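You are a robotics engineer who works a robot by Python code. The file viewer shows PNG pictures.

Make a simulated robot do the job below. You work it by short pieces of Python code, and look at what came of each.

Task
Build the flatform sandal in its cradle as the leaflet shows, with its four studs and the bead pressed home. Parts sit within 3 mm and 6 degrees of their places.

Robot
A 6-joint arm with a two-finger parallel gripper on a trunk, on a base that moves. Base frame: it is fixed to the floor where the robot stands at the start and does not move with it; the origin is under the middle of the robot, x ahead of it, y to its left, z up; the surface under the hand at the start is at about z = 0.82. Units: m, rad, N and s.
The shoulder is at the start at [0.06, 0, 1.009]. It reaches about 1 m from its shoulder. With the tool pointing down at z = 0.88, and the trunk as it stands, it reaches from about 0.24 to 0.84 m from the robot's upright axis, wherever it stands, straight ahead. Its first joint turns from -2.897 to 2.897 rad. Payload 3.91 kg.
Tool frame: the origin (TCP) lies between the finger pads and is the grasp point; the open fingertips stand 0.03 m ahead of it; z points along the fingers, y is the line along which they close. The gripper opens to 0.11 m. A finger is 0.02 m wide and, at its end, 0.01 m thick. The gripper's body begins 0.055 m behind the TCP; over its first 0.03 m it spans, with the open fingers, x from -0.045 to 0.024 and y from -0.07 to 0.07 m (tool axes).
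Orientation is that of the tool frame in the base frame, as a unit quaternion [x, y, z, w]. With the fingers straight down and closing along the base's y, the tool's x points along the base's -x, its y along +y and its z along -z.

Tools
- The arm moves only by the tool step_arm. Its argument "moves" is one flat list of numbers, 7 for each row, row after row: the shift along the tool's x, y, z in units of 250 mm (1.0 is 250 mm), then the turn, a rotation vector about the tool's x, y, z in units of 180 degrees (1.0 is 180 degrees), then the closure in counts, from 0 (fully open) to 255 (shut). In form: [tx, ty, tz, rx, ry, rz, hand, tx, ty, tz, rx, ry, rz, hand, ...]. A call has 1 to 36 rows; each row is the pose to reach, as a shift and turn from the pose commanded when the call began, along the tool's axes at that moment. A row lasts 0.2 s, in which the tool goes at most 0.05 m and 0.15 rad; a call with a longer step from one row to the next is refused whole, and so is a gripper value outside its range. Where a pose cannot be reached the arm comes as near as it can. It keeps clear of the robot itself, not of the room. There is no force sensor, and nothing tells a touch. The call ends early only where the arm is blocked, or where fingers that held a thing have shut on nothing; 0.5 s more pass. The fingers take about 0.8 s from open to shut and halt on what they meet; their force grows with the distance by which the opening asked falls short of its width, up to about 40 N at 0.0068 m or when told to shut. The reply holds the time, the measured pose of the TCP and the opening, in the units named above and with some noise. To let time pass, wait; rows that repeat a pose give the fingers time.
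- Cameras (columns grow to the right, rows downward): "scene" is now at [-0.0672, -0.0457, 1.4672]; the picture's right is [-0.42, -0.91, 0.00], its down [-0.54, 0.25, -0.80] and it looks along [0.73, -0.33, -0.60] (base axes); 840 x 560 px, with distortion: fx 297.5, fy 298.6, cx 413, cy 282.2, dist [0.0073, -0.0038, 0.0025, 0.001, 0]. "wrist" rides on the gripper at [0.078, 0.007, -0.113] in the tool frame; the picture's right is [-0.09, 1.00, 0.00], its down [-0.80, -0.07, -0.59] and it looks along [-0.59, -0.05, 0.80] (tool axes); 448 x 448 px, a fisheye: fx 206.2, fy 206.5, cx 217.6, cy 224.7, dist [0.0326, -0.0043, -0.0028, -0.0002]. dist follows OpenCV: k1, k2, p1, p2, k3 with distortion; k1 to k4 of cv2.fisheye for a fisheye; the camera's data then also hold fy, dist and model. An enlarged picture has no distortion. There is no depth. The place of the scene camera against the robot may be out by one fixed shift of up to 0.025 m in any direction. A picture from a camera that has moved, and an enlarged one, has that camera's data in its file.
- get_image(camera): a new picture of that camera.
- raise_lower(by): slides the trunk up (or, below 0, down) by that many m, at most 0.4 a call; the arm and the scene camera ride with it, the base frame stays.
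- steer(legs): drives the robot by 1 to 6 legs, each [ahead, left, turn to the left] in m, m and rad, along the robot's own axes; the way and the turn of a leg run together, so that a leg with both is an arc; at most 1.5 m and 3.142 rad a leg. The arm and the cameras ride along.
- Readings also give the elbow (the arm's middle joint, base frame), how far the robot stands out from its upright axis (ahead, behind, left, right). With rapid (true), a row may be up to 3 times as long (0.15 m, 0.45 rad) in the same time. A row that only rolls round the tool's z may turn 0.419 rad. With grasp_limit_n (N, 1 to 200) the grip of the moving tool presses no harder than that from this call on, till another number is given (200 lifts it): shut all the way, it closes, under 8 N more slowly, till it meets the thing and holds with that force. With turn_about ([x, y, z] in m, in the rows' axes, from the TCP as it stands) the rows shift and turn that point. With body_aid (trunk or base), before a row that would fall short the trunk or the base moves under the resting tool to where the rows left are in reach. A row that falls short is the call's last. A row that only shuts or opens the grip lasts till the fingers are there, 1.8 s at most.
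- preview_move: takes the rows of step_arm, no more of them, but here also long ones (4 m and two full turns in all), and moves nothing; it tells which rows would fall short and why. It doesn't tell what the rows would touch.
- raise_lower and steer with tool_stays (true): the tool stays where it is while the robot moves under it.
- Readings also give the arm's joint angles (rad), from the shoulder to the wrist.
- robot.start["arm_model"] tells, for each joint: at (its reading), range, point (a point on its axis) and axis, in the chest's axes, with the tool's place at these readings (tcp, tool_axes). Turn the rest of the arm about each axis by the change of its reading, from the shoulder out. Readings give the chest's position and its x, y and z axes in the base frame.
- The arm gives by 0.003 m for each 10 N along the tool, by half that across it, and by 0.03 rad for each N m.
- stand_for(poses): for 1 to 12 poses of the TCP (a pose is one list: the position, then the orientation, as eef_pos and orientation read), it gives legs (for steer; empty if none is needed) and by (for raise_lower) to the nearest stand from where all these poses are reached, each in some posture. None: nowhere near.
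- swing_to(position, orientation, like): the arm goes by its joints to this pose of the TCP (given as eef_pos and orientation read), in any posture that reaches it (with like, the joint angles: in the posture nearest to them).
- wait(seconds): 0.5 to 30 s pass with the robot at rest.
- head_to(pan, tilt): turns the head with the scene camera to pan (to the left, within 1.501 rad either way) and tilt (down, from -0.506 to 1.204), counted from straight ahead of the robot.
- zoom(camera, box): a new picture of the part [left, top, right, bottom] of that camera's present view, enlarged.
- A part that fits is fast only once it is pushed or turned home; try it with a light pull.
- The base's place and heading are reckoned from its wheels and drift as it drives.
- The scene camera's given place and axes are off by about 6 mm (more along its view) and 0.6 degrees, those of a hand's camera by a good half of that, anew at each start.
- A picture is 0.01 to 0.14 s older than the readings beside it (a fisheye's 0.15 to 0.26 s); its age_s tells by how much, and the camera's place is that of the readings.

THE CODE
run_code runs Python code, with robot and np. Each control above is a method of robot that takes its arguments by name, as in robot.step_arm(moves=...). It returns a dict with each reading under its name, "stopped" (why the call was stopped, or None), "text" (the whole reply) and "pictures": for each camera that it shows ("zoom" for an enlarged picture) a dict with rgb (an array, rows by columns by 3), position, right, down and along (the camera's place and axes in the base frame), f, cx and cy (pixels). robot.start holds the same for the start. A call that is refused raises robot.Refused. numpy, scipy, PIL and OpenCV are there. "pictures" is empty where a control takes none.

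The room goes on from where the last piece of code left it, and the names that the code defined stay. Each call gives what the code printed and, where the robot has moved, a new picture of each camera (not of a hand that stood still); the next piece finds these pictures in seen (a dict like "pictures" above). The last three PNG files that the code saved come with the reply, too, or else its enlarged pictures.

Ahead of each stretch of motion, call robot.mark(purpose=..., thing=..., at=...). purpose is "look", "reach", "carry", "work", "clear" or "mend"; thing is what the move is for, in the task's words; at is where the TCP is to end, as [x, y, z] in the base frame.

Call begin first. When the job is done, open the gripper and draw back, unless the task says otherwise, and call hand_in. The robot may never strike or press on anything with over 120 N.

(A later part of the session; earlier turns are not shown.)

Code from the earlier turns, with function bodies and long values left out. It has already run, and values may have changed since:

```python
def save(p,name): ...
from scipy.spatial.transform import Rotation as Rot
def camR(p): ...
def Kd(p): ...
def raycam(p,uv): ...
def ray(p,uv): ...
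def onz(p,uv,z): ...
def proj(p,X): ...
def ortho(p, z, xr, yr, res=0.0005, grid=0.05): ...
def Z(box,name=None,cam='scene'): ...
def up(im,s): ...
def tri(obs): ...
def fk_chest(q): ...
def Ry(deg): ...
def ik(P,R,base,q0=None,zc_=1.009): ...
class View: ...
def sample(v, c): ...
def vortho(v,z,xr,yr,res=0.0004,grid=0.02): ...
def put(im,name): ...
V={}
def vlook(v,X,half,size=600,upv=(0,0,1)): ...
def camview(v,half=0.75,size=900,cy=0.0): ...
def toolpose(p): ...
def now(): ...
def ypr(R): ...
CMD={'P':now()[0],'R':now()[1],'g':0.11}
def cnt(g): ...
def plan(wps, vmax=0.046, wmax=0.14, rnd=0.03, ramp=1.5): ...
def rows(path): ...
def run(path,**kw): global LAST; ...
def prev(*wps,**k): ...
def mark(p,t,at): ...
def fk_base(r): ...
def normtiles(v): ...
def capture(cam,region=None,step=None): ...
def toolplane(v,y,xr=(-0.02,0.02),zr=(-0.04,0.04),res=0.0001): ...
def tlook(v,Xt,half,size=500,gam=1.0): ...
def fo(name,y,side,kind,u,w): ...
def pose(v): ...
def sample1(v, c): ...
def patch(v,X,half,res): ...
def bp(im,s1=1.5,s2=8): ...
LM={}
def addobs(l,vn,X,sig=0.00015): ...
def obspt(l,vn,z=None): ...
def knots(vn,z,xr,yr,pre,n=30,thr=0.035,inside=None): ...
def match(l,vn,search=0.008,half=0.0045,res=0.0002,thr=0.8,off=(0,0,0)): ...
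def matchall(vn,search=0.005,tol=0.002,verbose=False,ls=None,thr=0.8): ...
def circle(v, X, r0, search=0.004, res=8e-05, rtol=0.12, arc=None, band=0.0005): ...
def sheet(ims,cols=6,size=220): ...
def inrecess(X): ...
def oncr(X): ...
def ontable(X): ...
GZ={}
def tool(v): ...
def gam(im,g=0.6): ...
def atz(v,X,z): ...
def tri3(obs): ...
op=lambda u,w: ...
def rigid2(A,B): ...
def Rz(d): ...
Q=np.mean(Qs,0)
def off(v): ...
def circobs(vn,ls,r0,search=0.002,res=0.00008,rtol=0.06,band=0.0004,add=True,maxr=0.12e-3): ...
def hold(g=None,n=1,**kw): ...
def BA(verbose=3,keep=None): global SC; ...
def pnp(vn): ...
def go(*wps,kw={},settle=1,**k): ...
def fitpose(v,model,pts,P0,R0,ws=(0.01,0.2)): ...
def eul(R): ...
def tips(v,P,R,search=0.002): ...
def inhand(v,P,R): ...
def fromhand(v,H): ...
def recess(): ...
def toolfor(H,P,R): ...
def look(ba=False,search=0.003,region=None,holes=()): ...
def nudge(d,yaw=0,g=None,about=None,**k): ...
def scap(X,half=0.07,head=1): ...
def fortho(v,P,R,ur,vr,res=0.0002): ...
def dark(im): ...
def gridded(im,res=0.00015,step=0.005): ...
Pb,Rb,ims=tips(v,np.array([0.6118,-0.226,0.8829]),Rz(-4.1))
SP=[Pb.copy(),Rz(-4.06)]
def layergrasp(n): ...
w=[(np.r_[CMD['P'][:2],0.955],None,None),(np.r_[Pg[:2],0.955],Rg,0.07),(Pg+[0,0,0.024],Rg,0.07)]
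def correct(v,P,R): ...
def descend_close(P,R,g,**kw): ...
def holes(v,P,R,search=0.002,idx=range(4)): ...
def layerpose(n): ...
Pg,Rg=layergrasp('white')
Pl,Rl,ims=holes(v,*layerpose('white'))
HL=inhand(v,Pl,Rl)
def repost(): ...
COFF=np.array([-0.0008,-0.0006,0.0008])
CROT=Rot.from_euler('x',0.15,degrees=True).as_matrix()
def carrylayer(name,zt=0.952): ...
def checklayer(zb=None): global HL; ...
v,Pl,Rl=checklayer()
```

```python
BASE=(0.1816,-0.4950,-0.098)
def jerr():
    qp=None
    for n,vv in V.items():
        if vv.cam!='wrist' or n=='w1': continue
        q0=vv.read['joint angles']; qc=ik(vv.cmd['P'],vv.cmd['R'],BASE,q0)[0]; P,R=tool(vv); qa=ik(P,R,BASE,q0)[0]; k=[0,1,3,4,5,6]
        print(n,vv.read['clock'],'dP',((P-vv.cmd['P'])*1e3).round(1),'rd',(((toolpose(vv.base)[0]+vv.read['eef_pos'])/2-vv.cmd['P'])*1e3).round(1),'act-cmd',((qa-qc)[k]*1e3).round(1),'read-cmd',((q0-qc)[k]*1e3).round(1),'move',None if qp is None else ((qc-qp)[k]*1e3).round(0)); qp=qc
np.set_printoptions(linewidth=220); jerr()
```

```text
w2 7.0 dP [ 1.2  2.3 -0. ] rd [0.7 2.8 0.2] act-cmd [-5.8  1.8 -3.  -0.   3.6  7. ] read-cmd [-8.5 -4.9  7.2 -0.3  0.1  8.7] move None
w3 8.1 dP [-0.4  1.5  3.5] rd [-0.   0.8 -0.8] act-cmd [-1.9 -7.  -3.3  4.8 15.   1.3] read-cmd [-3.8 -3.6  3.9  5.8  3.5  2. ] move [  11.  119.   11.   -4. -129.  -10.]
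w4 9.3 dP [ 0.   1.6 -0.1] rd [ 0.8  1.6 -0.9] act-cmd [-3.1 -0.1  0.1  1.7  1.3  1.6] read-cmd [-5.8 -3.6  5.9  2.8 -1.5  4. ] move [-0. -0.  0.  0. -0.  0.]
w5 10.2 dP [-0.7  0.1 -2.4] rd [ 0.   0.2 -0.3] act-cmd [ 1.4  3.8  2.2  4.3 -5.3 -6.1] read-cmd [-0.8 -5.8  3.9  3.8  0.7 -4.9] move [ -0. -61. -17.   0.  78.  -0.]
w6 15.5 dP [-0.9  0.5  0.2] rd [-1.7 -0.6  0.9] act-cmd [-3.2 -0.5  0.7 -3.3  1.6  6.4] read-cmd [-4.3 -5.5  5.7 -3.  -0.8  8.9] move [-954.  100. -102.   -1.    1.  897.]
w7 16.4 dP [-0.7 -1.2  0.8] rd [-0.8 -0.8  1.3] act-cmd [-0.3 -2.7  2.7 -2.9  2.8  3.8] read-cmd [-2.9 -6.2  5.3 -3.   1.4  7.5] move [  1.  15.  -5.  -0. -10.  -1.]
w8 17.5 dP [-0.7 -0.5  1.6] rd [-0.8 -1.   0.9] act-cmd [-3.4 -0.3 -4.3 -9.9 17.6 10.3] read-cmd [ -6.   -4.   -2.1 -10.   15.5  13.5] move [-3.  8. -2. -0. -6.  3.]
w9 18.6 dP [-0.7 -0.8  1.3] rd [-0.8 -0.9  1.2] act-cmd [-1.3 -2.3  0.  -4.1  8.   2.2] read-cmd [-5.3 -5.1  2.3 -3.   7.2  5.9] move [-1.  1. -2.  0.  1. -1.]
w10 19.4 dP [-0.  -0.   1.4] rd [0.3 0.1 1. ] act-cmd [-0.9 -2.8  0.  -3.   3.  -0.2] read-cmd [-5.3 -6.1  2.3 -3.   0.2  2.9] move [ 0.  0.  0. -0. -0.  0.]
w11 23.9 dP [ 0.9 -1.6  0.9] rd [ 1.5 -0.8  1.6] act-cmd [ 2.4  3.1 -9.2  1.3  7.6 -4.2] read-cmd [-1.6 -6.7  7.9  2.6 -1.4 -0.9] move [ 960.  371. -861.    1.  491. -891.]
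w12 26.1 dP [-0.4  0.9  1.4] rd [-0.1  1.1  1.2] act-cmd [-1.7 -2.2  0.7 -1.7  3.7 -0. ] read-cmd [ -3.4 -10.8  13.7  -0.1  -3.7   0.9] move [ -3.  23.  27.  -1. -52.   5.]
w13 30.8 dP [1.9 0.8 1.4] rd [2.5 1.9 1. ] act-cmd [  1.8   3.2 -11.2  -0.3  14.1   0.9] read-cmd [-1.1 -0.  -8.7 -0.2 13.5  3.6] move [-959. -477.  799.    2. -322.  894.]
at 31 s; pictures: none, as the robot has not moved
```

```python
nudge(np.array([-0.0009,-0.0006,-0.002]),settle=3)
v,Pl,Rl=checklayer()
```

```text
rows 4 t 31.7 stopped None gap 0.0502 
 cmd [ 0.6123 -0.1974  0.9156] [87.1114  0.056   0.0479] 
 act [ 0.6142 -0.1961  0.9155] [86.9242 -0.1104 -0.2985] err mm [ 1.8848  1.3607 -0.1202] 
 eef [0.6148, -0.1949, 0.9164] q [-0.922, 0.656, 0.0, 1.569, 0.0, 0.922, -0.695]
w14 matched 14 of 14 shift mm [-0.4424 -0.2012  0.    ]
w14 no matches
w14 tool [ 0.6141 -0.1963  0.9162] [86.96 -0.19 -0.25] -cmd [1.86 1.13 0.65] [-0.15 -0.25 -0.3 ] n 14 err 0.05
holes [0, 1, 2, 3] [ 0.6137 -0.2248  0.8923] [-4.2   0.27 -0.19] [0.04 0.04 0.04 0.04]
inhand [ 0.0283 -0.0012  0.0241]
hole bottom - tip mm
 [[1.52 0.94 0.69]
 [1.54 1.18 1.1 ]
 [1.32 0.94 0.92]
 [1.34 1.22 1.38]]
at 32 s; pictures: scene, wrist, a.png
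```

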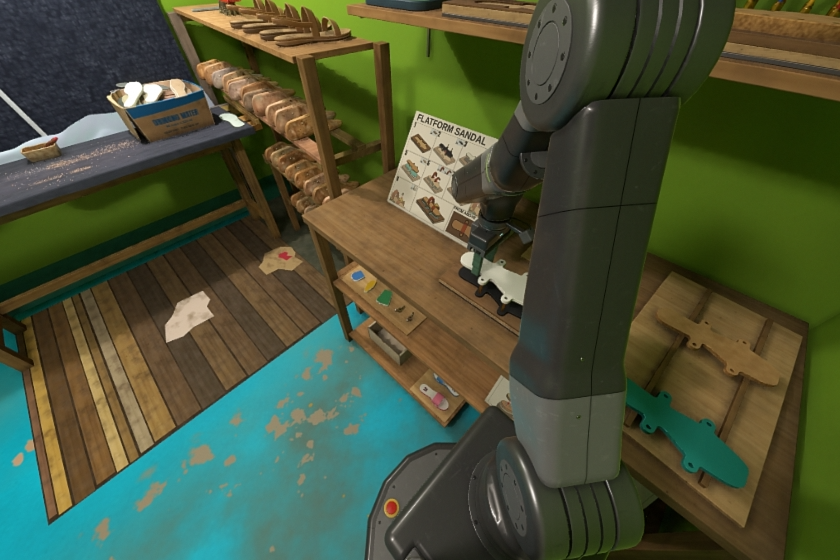

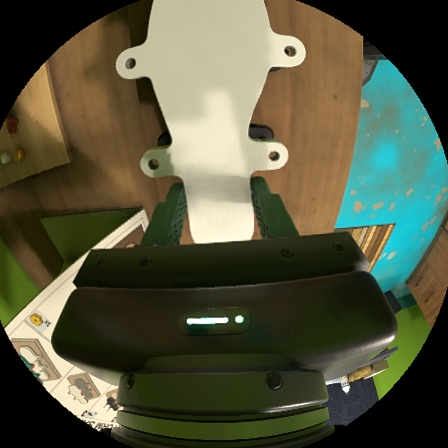

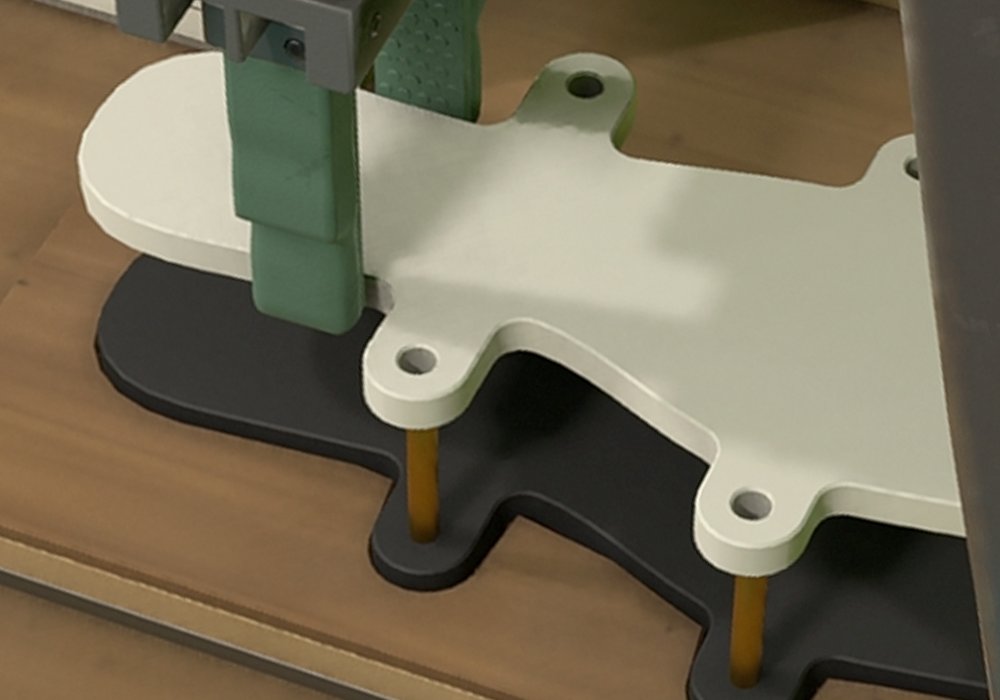

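```python
def thread(v,Pl,Rl,depth,gain=1.0,lift=0.0):
    Pt,Rt=toolfor(HL,np.r_[SP[0][:2],Pl[2]],SP[1]); P,R=correct(v,Pt,Rt); print('corr',(P-CMD['P'])*1e3,ypr(R)-ypr(CMD['R']))
    P=CMD['P']+(P-CMD['P'])*gain
    return run([(P+[0,0,d],R,0) for d in (lift,-0.15*depth,-0.45*depth,-0.8*depth,-depth,-depth,-depth)])
thread(v,Pl,Rl,0.011)
v,Pl,Rl=checklayer(); v.touch=1
```

```text
corr [-1.7794 -1.157   0.0874] [0.1638 0.2857 0.1738]
rows 7 t 33.2 stopped None gap 0.0502 
 cmd [ 0.6105 -0.1986  0.9047] [87.2752  0.3418  0.2217] 
 act [ 0.6116 -0.1994  0.9065] [87.3956  0.2306 -0.0491] err mm [ 1.0992 -0.8     1.7929] 
 eef [0.6112, -0.1957, 0.9055] q [-0.925, 0.665, 0.0, 1.595, -0.002, 0.878, -0.698]
w15 matched 15 of 15 shift mm [-0.1029  0.0476  0.    ]
w15 no matches
w15 tool [ 0.6106 -0.1981  0.907 ] [87.46  0.19 -0.05] -cmd [0.12 0.49 2.35] [ 0.19 -0.16 -0.27] n 15 err 0.09
holes [0, 1, 2, 3] [ 0.6106 -0.2264  0.8838] [-3.74 -0.11 -1.03] [0.04 0.04 0.04 0.04]
inhand [ 0.0283 -0.0012  0.0233]
hole bottom - tip mm
 [[-1.53 -0.5  -7.55]
 [-1.56 -0.94 -7.72]
 [-1.15 -0.49 -6.25]
 [-1.19 -1.   -6.44]]
at 33 s; pictures: scene, wrist, a.png
```

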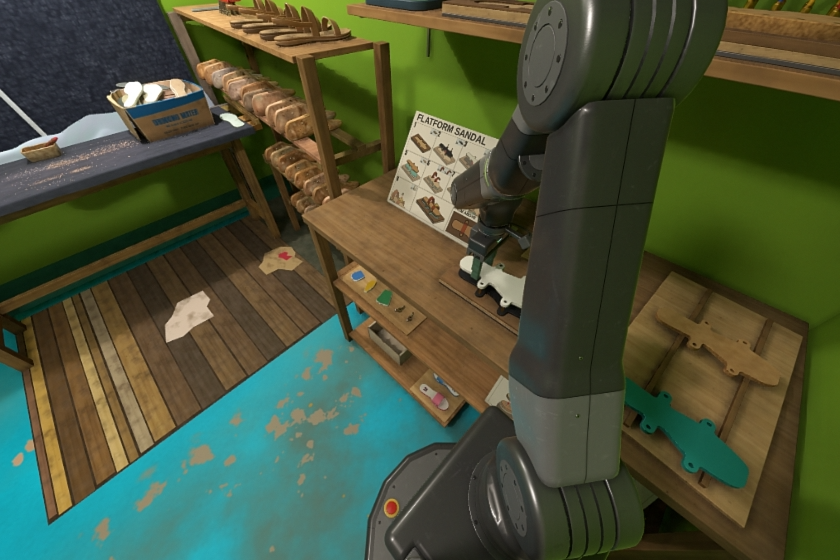

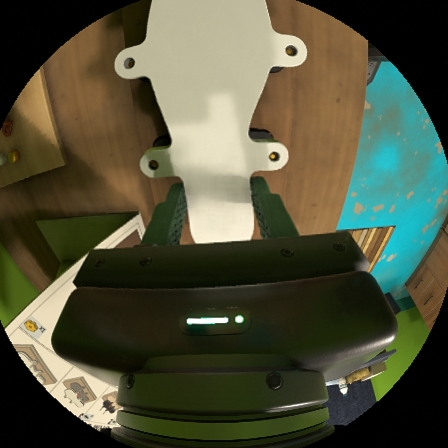

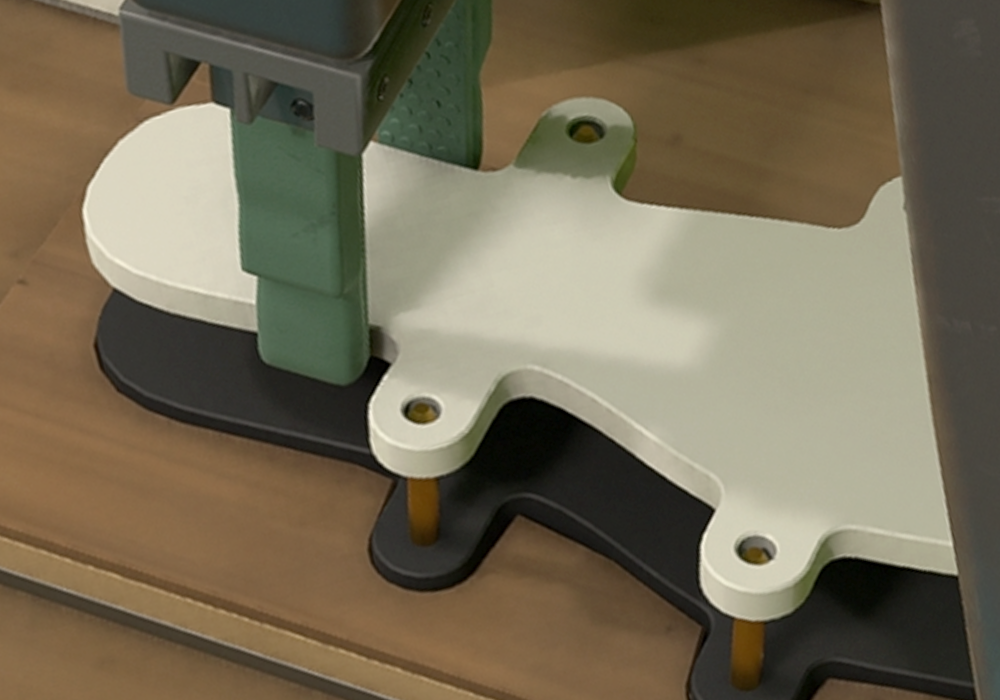

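```python
def slide(v,Pl,Rl,ztop,zoff=0.001,gain=1.0,n=6):
    Pt,Rt=toolfor(HL,np.r_[SP[0][:2],Pl[2]],SP[1]); P,R=correct(v,Pt,Rt); P=CMD['P']+(P-CMD['P'])*gain
    zf=toolfor(HL,np.r_[SP[0][:2],ztop+0.0093],SP[1])[0][2]-zoff
    print('corr',(P-CMD['P'])*1e3,ypr(R)-ypr(CMD['R']),'zf',zf)
    k=np.arange(n)+0.5; w=np.cumsum(np.minimum(1,np.minimum(k,n-k)/2.0)**1.3); w/=w[-1]
    return run([(np.r_[P[:2],P[2]+(zf-P[2])*a],R,0) for a in list(w)+[1,1]])
slide(v,Pl,Rl,SP[0][2]-0.038+0.0003)
v,Pl,Rl=checklayer(); v.touch=1; Pb,Rb,_=tips(v,*SP); print('tips above hole plane',Pb[2]-Pl[2])
```

```text
corr [1.7136 0.1244 0.5072] [-0.3026 -0.0368  1.0324] zf 0.8764784814018762
rows 8 t 34.9 stopped None gap 0.0502 
 cmd [ 0.6122 -0.1985  0.8765] [86.9726  0.3049  1.2541] 
 act [ 0.612  -0.1991  0.8772] [87.2327  0.2194  0.8974] err mm [-0.2183 -0.5978  0.6923] 
 eef [0.6122, -0.1972, 0.8756] q [-0.918, 0.714, 0.0, 1.614, 0.014, 0.794, -0.714]
w16 matched 11 of 12 shift mm [0.4006 0.0105 0.    ]
w16 matched 1 of 1 shift mm [-0.1344  0.0778  0.    ]
w16 tool [ 0.6118 -0.1984  0.877 ] [87.25  0.22  1.09] -cmd [-0.4   0.08  0.57] [ 0.28 -0.08 -0.16] n 12 err 0.05
holes [1, 3] [ 0.6116 -0.2264  0.8529] [-4.28 -0.41  0.17] [0. 0.]
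inhand [ 0.0284 -0.0011  0.0236]
hole bottom - tip mm
 [[ -0.48  -0.67 -38.22]
 [ -0.45  -0.32 -38.82]
 [ -0.78  -0.67 -38.41]
 [ -0.75  -0.25 -39.1 ]]
tips [0, 1, 2, 3] [ 0.6115 -0.2261  0.8821] [-3.98 -0.02  0.07] [0.05 0.05 0.05 0.04]
tips above hole plane 0.02921537915095529
at 35 s; pictures: scene, wrist, a.png
```

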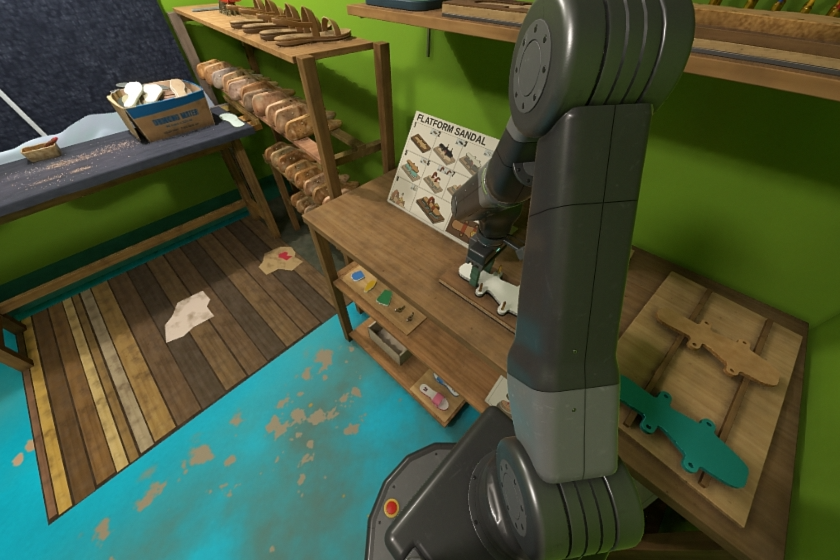

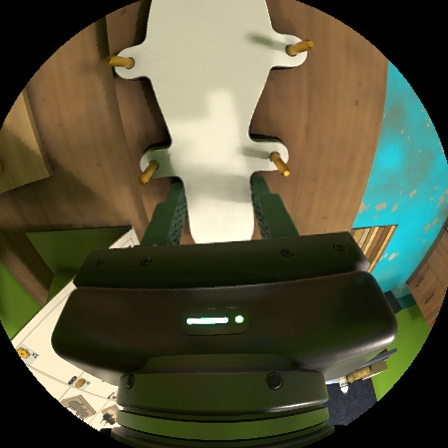

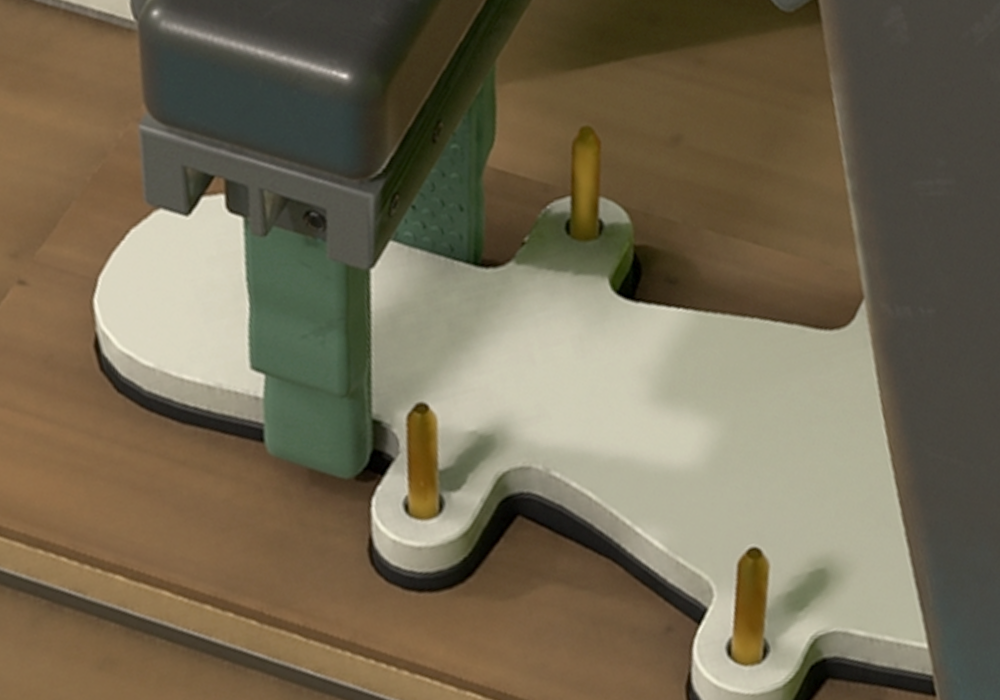

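```python
mark('clear','white layer',CMD['P'])
hold(0.066)
v=look(); Pb,Rb,_=tips(v,*SP); SP[:]=[Pb,Rz(eul(Rb)[0])]
def fetchlayer(n,name,o):
    Pg,Rg=layergrasp(n); Rg=Rz(-0.8)@Rg; Pg=Pg-Rg[:,0]*0.0015-o
    mark('reach',name,Pg)
    p=plan([(np.r_[CMD['P'][:2],0.945],None,None),(np.r_[Pg[:2],0.935],Rg,0.066),(Pg,Rg,0.066)],ramp=3)
    run(p+[p[-1],(p[-1][0],p[-1][1],0.0)])
fetchlayer('teal','teal layer',np.array([0,0.0008,0.0003]))
v=look(); Pl,Rl,ims=holes(v,*layerpose('teal'),0.003); HL=inhand(v,Pl,Rl); print(HL[0]); put(sheet(ims,4),'a.png')
```

```text
rows 1 t 35.7 stopped None gap 0.0661 
 cmd [ 0.6122 -0.1985  0.8765] [86.9726  0.3049  1.2541] 
 act [ 0.6118 -0.1989  0.8776] [87.2289  0.1845  0.8645] err mm [-0.3818 -0.4625  1.1401] 
 eef [0.6121, -0.197, 0.876] q [-0.918, 0.714, 0.0, 1.613, 0.014, 0.798, -0.714]
w17 matched 11 of 11 shift mm [ 0.449  -0.3312  0.    ]
w17 matched 1 of 1 shift mm [-0.1397  0.0995  0.    ]
w17 tool [ 0.6116 -0.1981  0.8775] [87.26  0.23  1.13] -cmd [-0.63  0.4   1.01] [ 0.29 -0.07 -0.12] n 12 err 0.04
tips [0, 1, 2, 3] [ 0.6114 -0.2261  0.8821] [-3.98 -0.04  0.08] [0.05 0.04 0.05 0.04]
rows 17 t 40.9 stopped None gap 0.0499 
 cmd [ 0.5391 -0.6061  0.8693] [82.7607  0.      0.    ] 
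 act [ 0.5409 -0.6046  0.8719] [82.7797 -0.0459 -0.0083] err mm [1.764  1.4433 2.5427] 
 eef [0.5414, -0.6035, 0.871] q [0.021, 0.503, 0.0, 2.091, -0.002, 0.548, -1.562]
w18 matched 3 of 3 shift mm [-0.7686  0.3316  0.    ]
w18 matched 1 of 1 shift mm [ 0.0503 -0.2006  0.    ]
w18 tool [ 0.5392 -0.6058  0.8721] [82.81 -0.09 -0.03] -cmd [0.1  0.23 2.8 ] [ 0.05 -0.09 -0.03] n 4 err 0.05
holes [0, 1, 2, 3] [ 0.5368 -0.6328  0.8464] [-8.57 -0.02  0.  ] [0.03 0.03 0.03 0.02]
[ 0.027  -0.0011  0.0258]
at 41 s; pictures: scene, wrist, a.png
```

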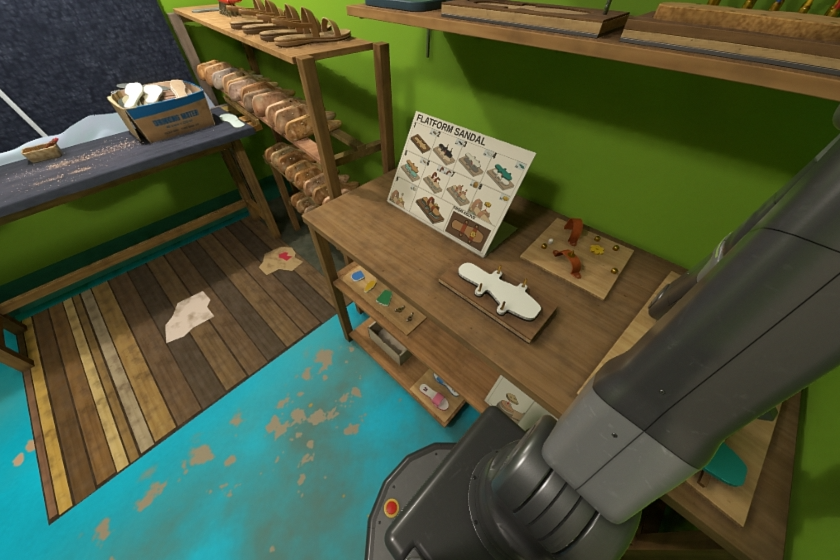

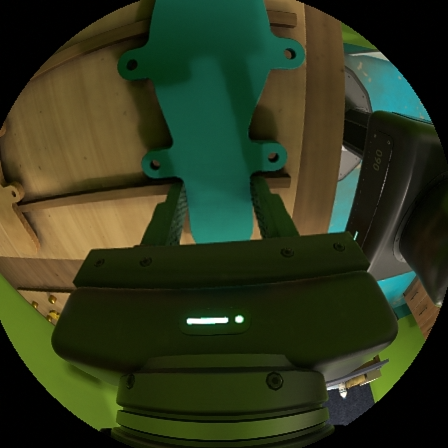

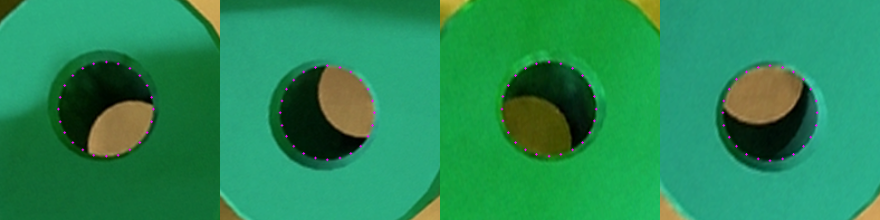

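```python
COFF=np.array([-0.0003,0.0,0.0008])
carrylayer('teal layer',0.945)
v,Pl,Rl=checklayer()
```

```text
rows 16 t 44.8 stopped None gap 0.0499 
 cmd [ 0.6119 -0.1991  0.9194] [87.4022 -0.1127  0.1166] 
 act [ 0.6111 -0.1998  0.9212] [87.4269 -0.1616  0.0989] err mm [-0.862  -0.7287  1.8442] 
 eef [0.6106, -0.1986, 0.9215] q [-0.92, 0.639, 0.0, 1.581, 0.005, 0.918, -0.709]
w19 matched 15 of 15 shift mm [ 0.2426 -0.7945  0.    ]
w19 matched 1 of 1 shift mm [0.4371 0.0161 0.    ]
w19 tool [ 0.6112 -0.1985  0.9203] [87.48 -0.13  0.23] -cmd [-0.72  0.57  0.97] [ 0.08 -0.02  0.11] n 16 err 0.05
holes [0, 1, 2, 3] [ 0.611  -0.2254  0.8945] [-3.89  0.18  0.47] [0.07 0.08 0.07 0.08]
inhand [ 0.027  -0.001   0.0257]
hole bottom - tip mm
 [[-0.42  0.84  2.95]
 [-0.43  0.7   3.22]
 [-0.31  0.84  2.35]
 [-0.32  0.68  2.67]]
at 45 s; pictures: scene, wrist, a.png
```

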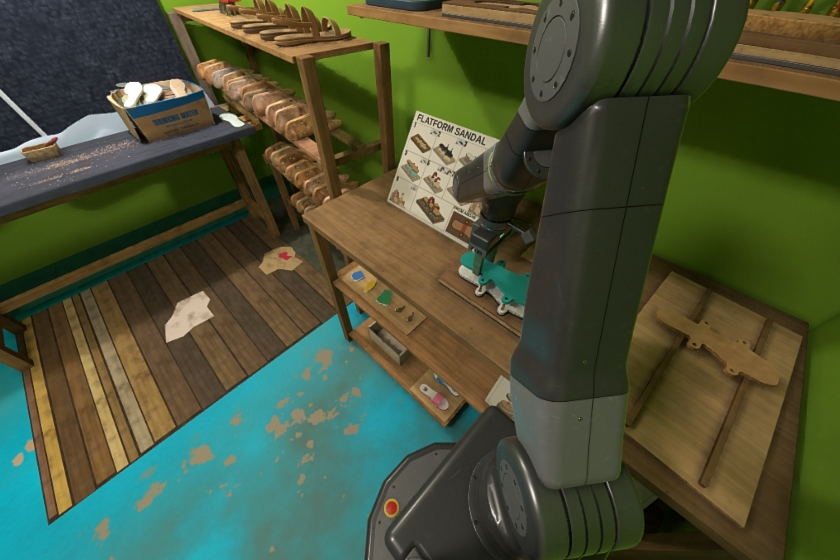

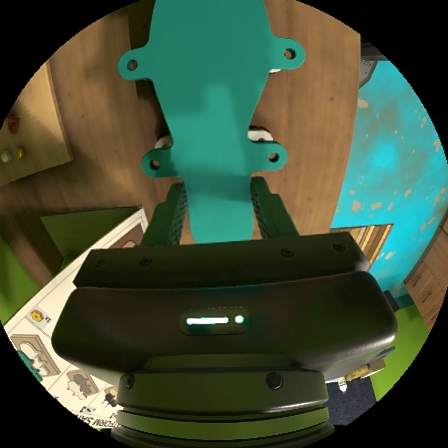

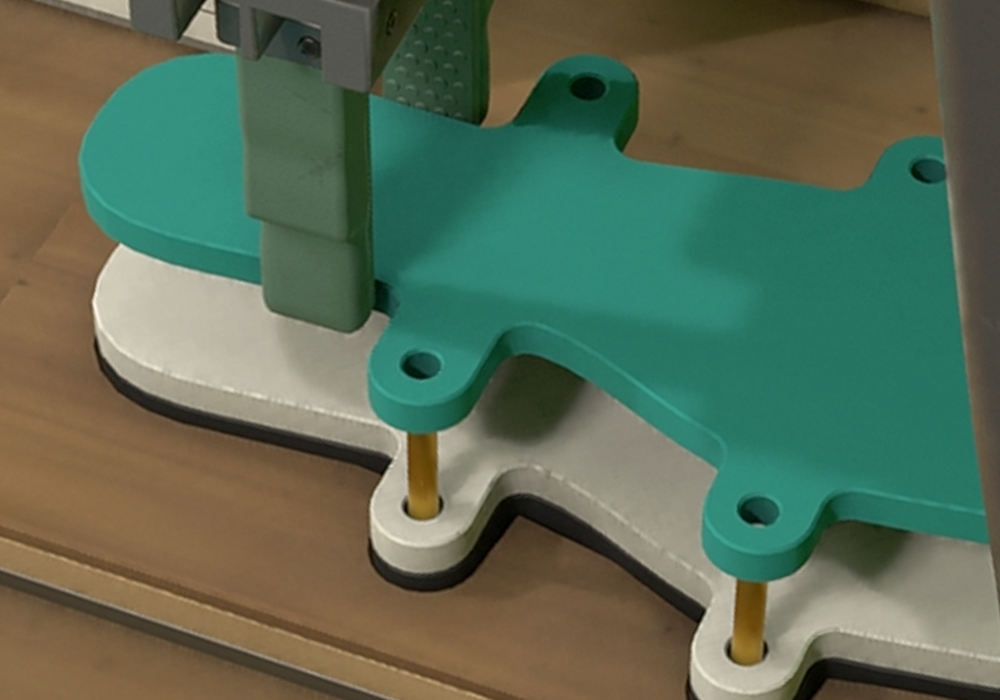

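```python
slide(v,Pl,Rl,0.8538+0.0003,gain=0.65,n=8)
v,Pl,Rl=checklayer(); v.touch=1; Pb,Rb,_=tips(v,*SP); print('tips above hole plane',Pb[2]-Pl[2])
```

```text
corr [ 0.2469 -0.3114 -0.1463] [-0.0929  0.1513 -0.4783] zf 0.8880098427164536
rows 10 t 46.9 stopped None gap 0.0499 
 cmd [ 0.6122 -0.1994  0.888 ] [87.3093  0.0386 -0.3617] 
 act [ 0.6118 -0.1996  0.8897] [87.4064  0.1023 -0.2276] err mm [-0.3604 -0.2654  1.7017] 
 eef [0.6119, -0.1993, 0.8886] q [-0.922, 0.695, 0.0, 1.604, -0.005, 0.843, -0.7]
w20 matched 13 of 13 shift mm [-0.0108  0.1507  0.    ]
w20 matched 1 of 1 shift mm [-0.3309  0.1321  0.    ]
w20 tool [ 0.6117 -0.1997  0.8894] [87.5   0.1  -0.19] -cmd [-0.47 -0.3   1.38] [0.19 0.06 0.17] n 14 err 0.05
holes [1, 3] [ 0.6116 -0.2269  0.8635] [-4.2  -0.31  0.06] [0. 0.]
inhand [ 0.0272 -0.001   0.026 ]
hole bottom - tip mm
 [[  0.19  -0.99 -27.67]
 [  0.21  -0.66 -28.13]
 [ -0.08  -0.98 -27.72]
 [ -0.06  -0.61 -28.25]]
tips [0, 1, 2, 3] [ 0.6115 -0.2265  0.8821] [-3.89 -0.05 -0.04] [0.04 0.04 0.04 0.04]
tips above hole plane 0.018603753753742347
at 47 s; pictures: scene, wrist, a.png
```

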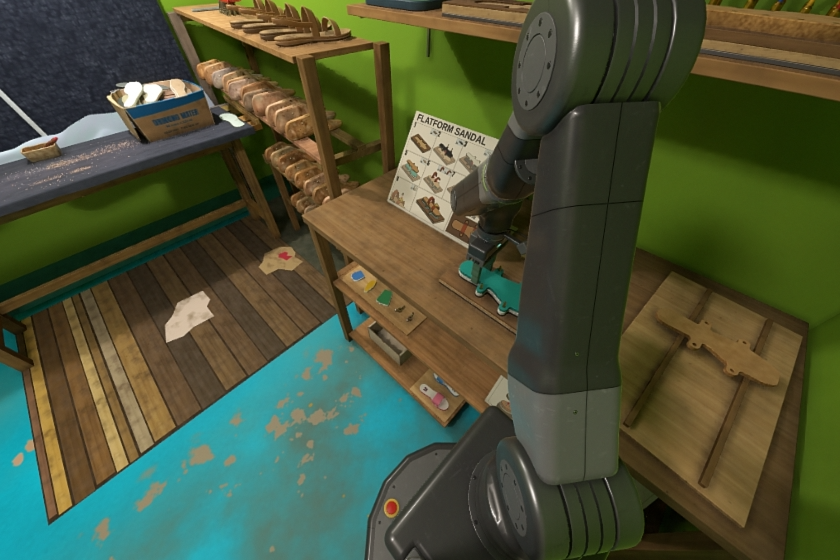

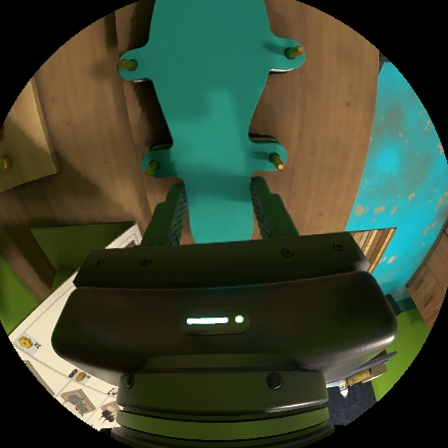

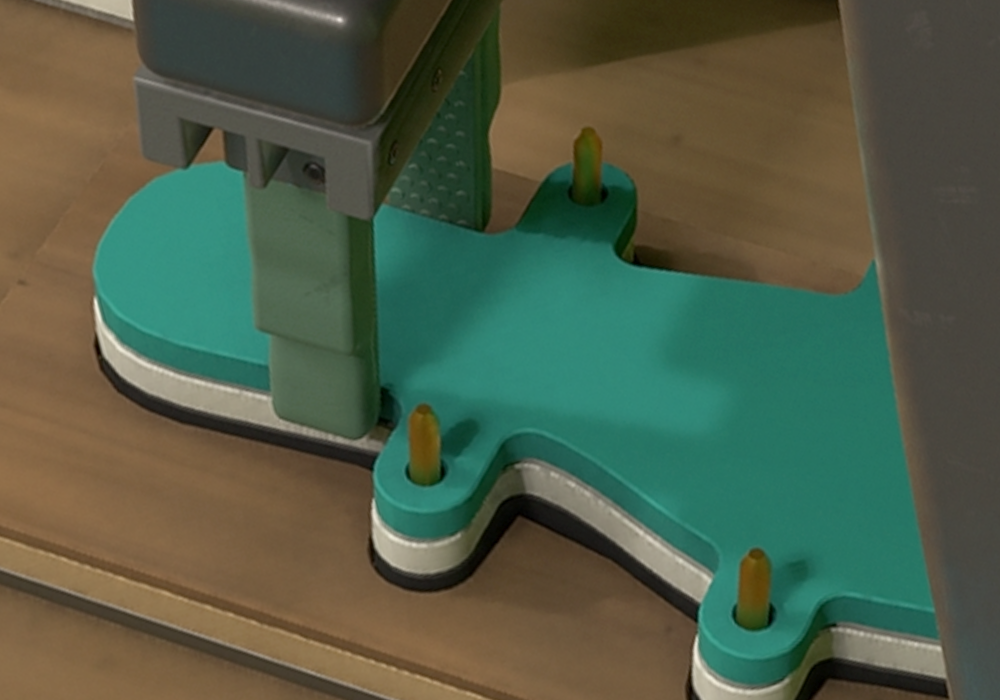

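```python
mark('clear','teal layer',CMD['P'])
hold(0.066)
v=look(); Pb,Rb,_=tips(v,*SP); SP[:]=[Pb,Rz(eul(Rb)[0])]
fetchlayer('cork','cork layer',np.array([0,0.0008,0.0012]))
v=look(); Pl,Rl,ims=holes(v,*layerpose('cork'),0.003); HL=inhand(v,Pl,Rl); print(HL[0]); put(sheet(ims,4),'a.png')
```

```text
rows 1 t 47.7 stopped None gap 0.066 
 cmd [ 0.6122 -0.1994  0.888 ] [87.3093  0.0386 -0.3617] 
 act [ 0.6121 -0.1999  0.8892] [87.4119  0.0591 -0.2744] err mm [-0.0531 -0.557   1.2307] 
 eef [0.6123, -0.1996, 0.8882] q [-0.922, 0.696, 0.0, 1.602, -0.005, 0.843, -0.702]
w21 matched 13 of 13 shift mm [ 0.6583 -0.1268  0.    ]
w21 no matches
w21 tool [ 0.6114 -0.1994  0.8887] [87.49  0.08 -0.25] -cmd [-0.77 -0.06  0.73] [0.18 0.05 0.11] n 13 err 0.06
tips [0, 1, 2, 3] [ 0.6114 -0.2265  0.8821] [-3.89 -0.02  0.05] [0.04 0.04 0.04 0.04]
rows 18 t 52.9 stopped None gap 0.0499 
 cmd [ 0.7914 -0.6433  0.8684] [82.6917  0.      0.    ] 
 act [ 0.7919 -0.6422  0.8693] [82.8597 -0.1924  0.079 ] err mm [0.4353 1.0467 0.8175] 
 eef [0.7914, -0.6418, 0.8689] q [0.037, 0.874, 0.0, 1.314, 0.0, 0.955, -1.581]
w22 matched 3 of 3 shift mm [-0.6875  0.9936  0.    ]
w22 matched 1 of 1 shift mm [-0.0601 -0.147   0.    ]
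w22 tool [ 0.7908 -0.6425  0.8686] [82.88 -0.14 -0.01] -cmd [-0.59  0.8   0.18] [ 0.18 -0.14 -0.01] n 4 err 0.02
holes [0, 1, 2, 3] [ 0.7886 -0.6701  0.8464] [-8.13  0.29  0.11] [0.04 0.04 0.04 0.03]
[ 0.0277 -0.0013  0.0222]
at 53 s; pictures: scene, wrist, a.png
```

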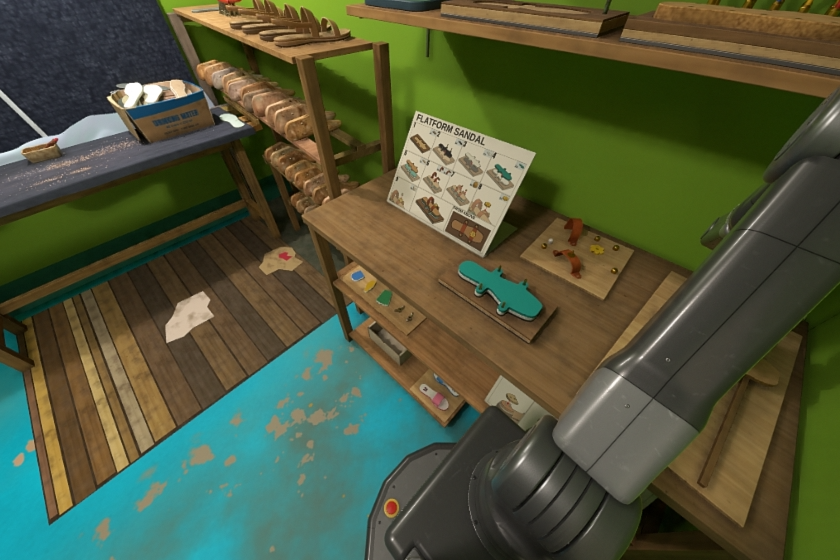

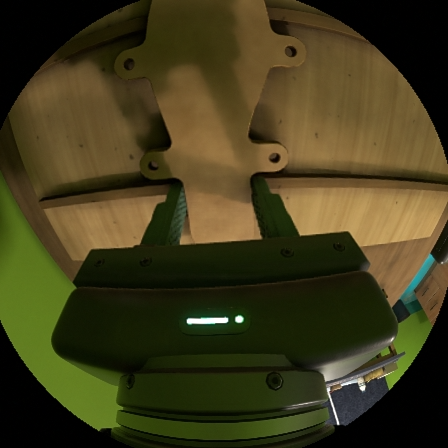

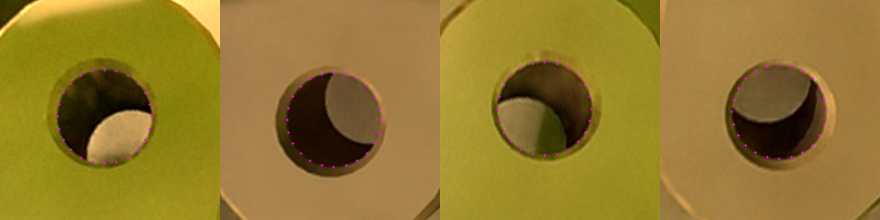

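```python
COFF=np.array([-0.0002,0.0001,0.0009]); CROT=np.eye(3)
carrylayer('cork layer',0.945)
v,Pl,Rl=checklayer()
```

```text
rows 17 t 57.2 stopped None gap 0.0499 
 cmd [ 0.6116 -0.1988  0.9157] [87.1122  0.1417 -0.1458] 
 act [ 0.6131 -0.199   0.9162] [87.1798  0.0001 -0.5923] err mm [ 1.4909 -0.2399  0.5483] 
 eef [0.6107, -0.1975, 0.9173] q [-0.925, 0.649, 0.0, 1.58, -0.005, 0.918, -0.693]
w23 matched 14 of 14 shift mm [ 0.0304 -1.4887  0.    ]
w23 no matches
w23 tool [ 0.6118 -0.1973  0.9168] [87.24 -0.03 -0.45] -cmd [0.16 1.45 1.17] [ 0.12 -0.17 -0.3 ] n 14 err 0.05
holes [0, 1, 2, 3] [ 0.6117 -0.2252  0.8948] [-3.78  0.28 -0.12] [0.07 0.08 0.07 0.07]
inhand [ 0.0277 -0.0013  0.0222]
hole bottom - tip mm
 [[0.3  1.3  3.22]
 [0.29 1.15 3.63]
 [0.43 1.3  3.36]
 [0.42 1.12 3.84]]
at 57 s; pictures: scene, wrist, a.png
```

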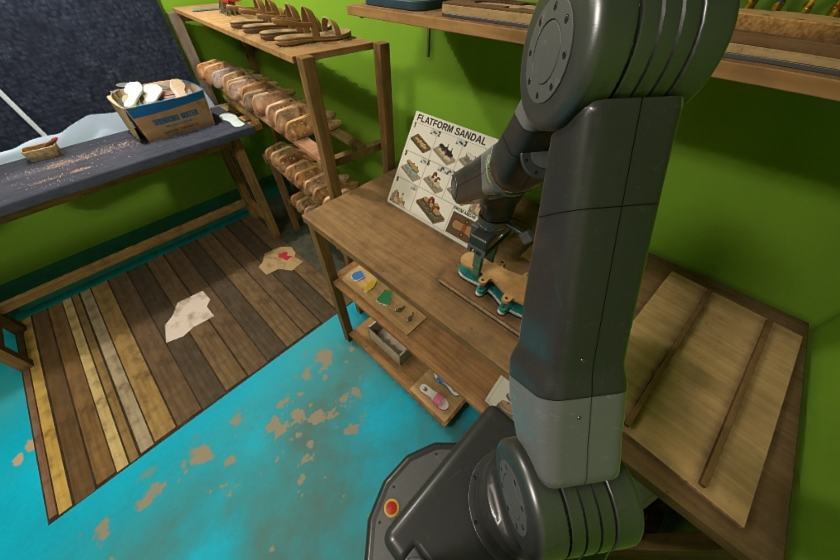

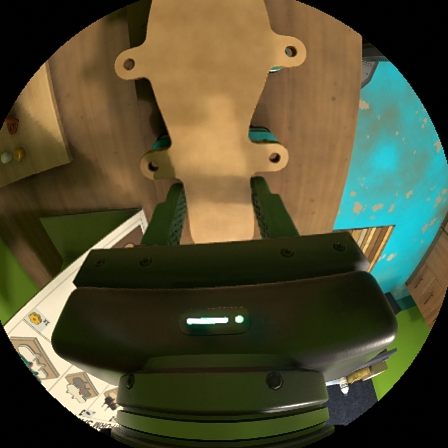

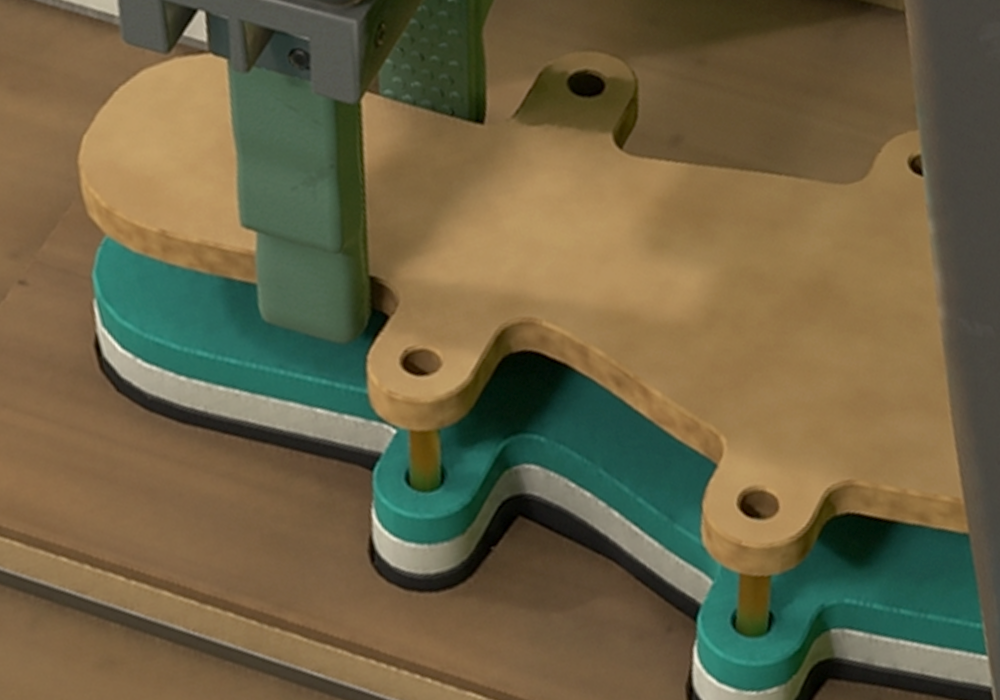

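```python
slide(v,Pl,Rl,0.8632+0.0002,gain=0.35,n=7)
v,Pl,Rl=checklayer(); v.touch=1; Pb,Rb,_=tips(v,*SP); print('tips above hole plane',Pb[2]-Pl[2])
```

```text
corr [-0.1403 -0.4485  0.0181] [-0.106   0.2856  0.1051] zf 0.8937625159309905
rows 9 t 59.1 stopped None gap 0.0499 
 cmd [ 0.6115 -0.1992  0.8938] [87.0062  0.4273 -0.0407] 
 act [ 0.6116 -0.1989  0.893 ] [87.1791  0.3433 -0.0927] err mm [ 0.1092  0.2979 -0.7209] 
 eef [0.6104, -0.1986, 0.8936] q [-0.925, 0.684, 0.0, 1.604, -0.007, 0.848, -0.691]
w24 matched 15 of 15 shift mm [0.1746 0.3825 0.    ]
w24 no matches
w24 tool [ 0.6109 -0.1993  0.8942] [87.23  0.32 -0.1 ] -cmd [-0.58 -0.12  0.42] [ 0.23 -0.1  -0.06] n 15 err 0.05
holes [0, 1, 2, 3] [ 0.6108 -0.2268  0.8718] [-3.75 -0.64 -0.41] [0.12 0.12 0.13 0.12]
inhand [ 0.0274 -0.0011  0.0225]
hole bottom - tip mm
 [[ -0.47  -0.35 -19.14]
 [ -0.48  -0.56 -20.09]
 [ -0.3   -0.35 -18.58]
 [ -0.31  -0.59 -19.68]]
tips [0, 1, 2, 3] [ 0.6114 -0.2269  0.8821] [-3.81  0.04 -0.02] [0.06 0.07 0.06 0.06]
tips above hole plane 0.010349455171117516
at 59 s; pictures: scene, wrist, a.png
```

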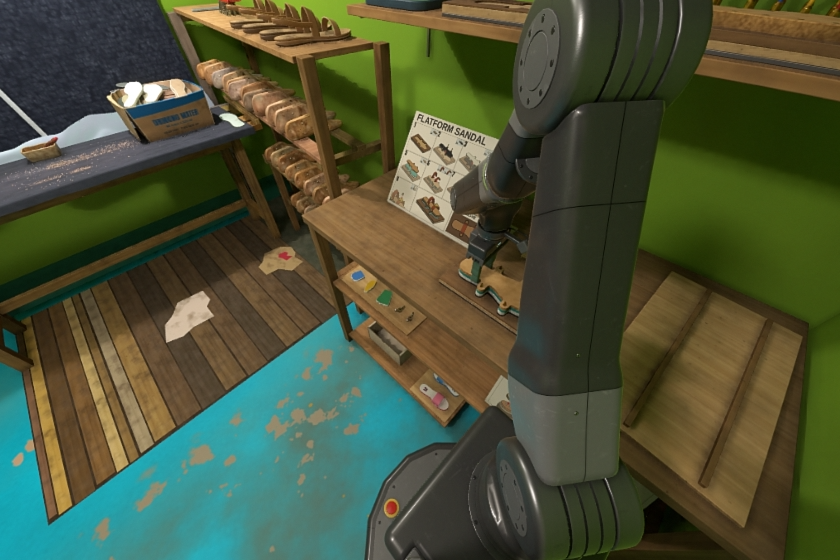

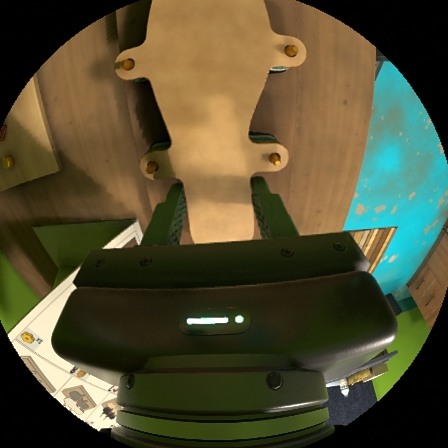

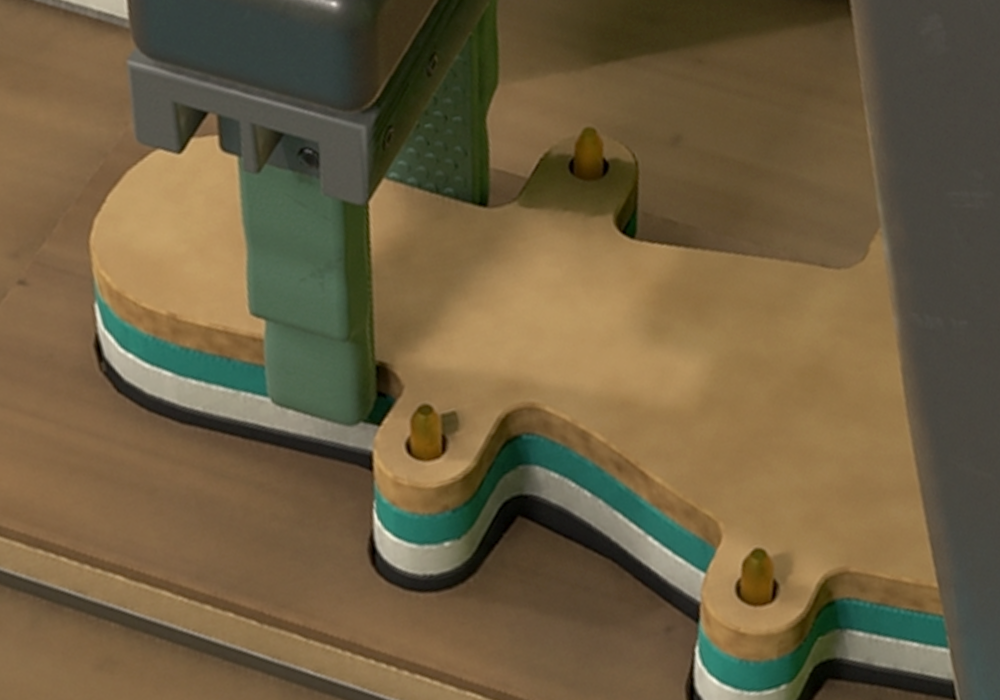

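```python
mark('clear','cork layer',CMD['P'])
hold(0.066)
v=look(); Pb,Rb,_=tips(v,*SP); SP[:]=[Pb,Rz(eul(Rb)[0])]; VP=v
put(gam(vortho(V['s6'],GZ['P']+0.003,(0.77,1.06),(-0.49,-0.23),0.00028,0.01),0.7),'a.png')
put(gam(vortho(V['w1'],GZ['P']+0.003,(0.77,0.96),(-0.49,-0.23),0.00025,0.01),0.7),'b.png')
put(gam(vlook(V['s6'],(0.9,-0.35,0.85),0.13,(1200,900))['rgb'],0.7),'c.png')
```

```text
rows 1 t 59.7 stopped None gap 0.0658 
 cmd [ 0.6115 -0.1992  0.8938] [87.0062  0.4273 -0.0407] 
 act [ 0.6114 -0.1987  0.8935] [87.1774  0.2994 -0.1367] err mm [-0.0749  0.5107 -0.289 ] 
 eef [0.6102, -0.1985, 0.894] q [-0.925, 0.684, 0.0, 1.604, -0.007, 0.852, -0.691]
w25 matched 15 of 15 shift mm [0.2667 0.3089 0.    ]
w25 no matches
w25 tool [ 0.6106 -0.1992  0.8945] [87.24  0.28 -0.12] -cmd [-0.85 -0.03  0.72] [ 0.23 -0.15 -0.07] n 15 err 0.06
tips [0, 1, 2, 3] [ 0.6114 -0.2269  0.8821] [-3.81  0.09 -0.02] [0.05 0.05 0.05 0.05]
at 60 s; pictures: scene, wrist, a.png, b.png, c.png
```

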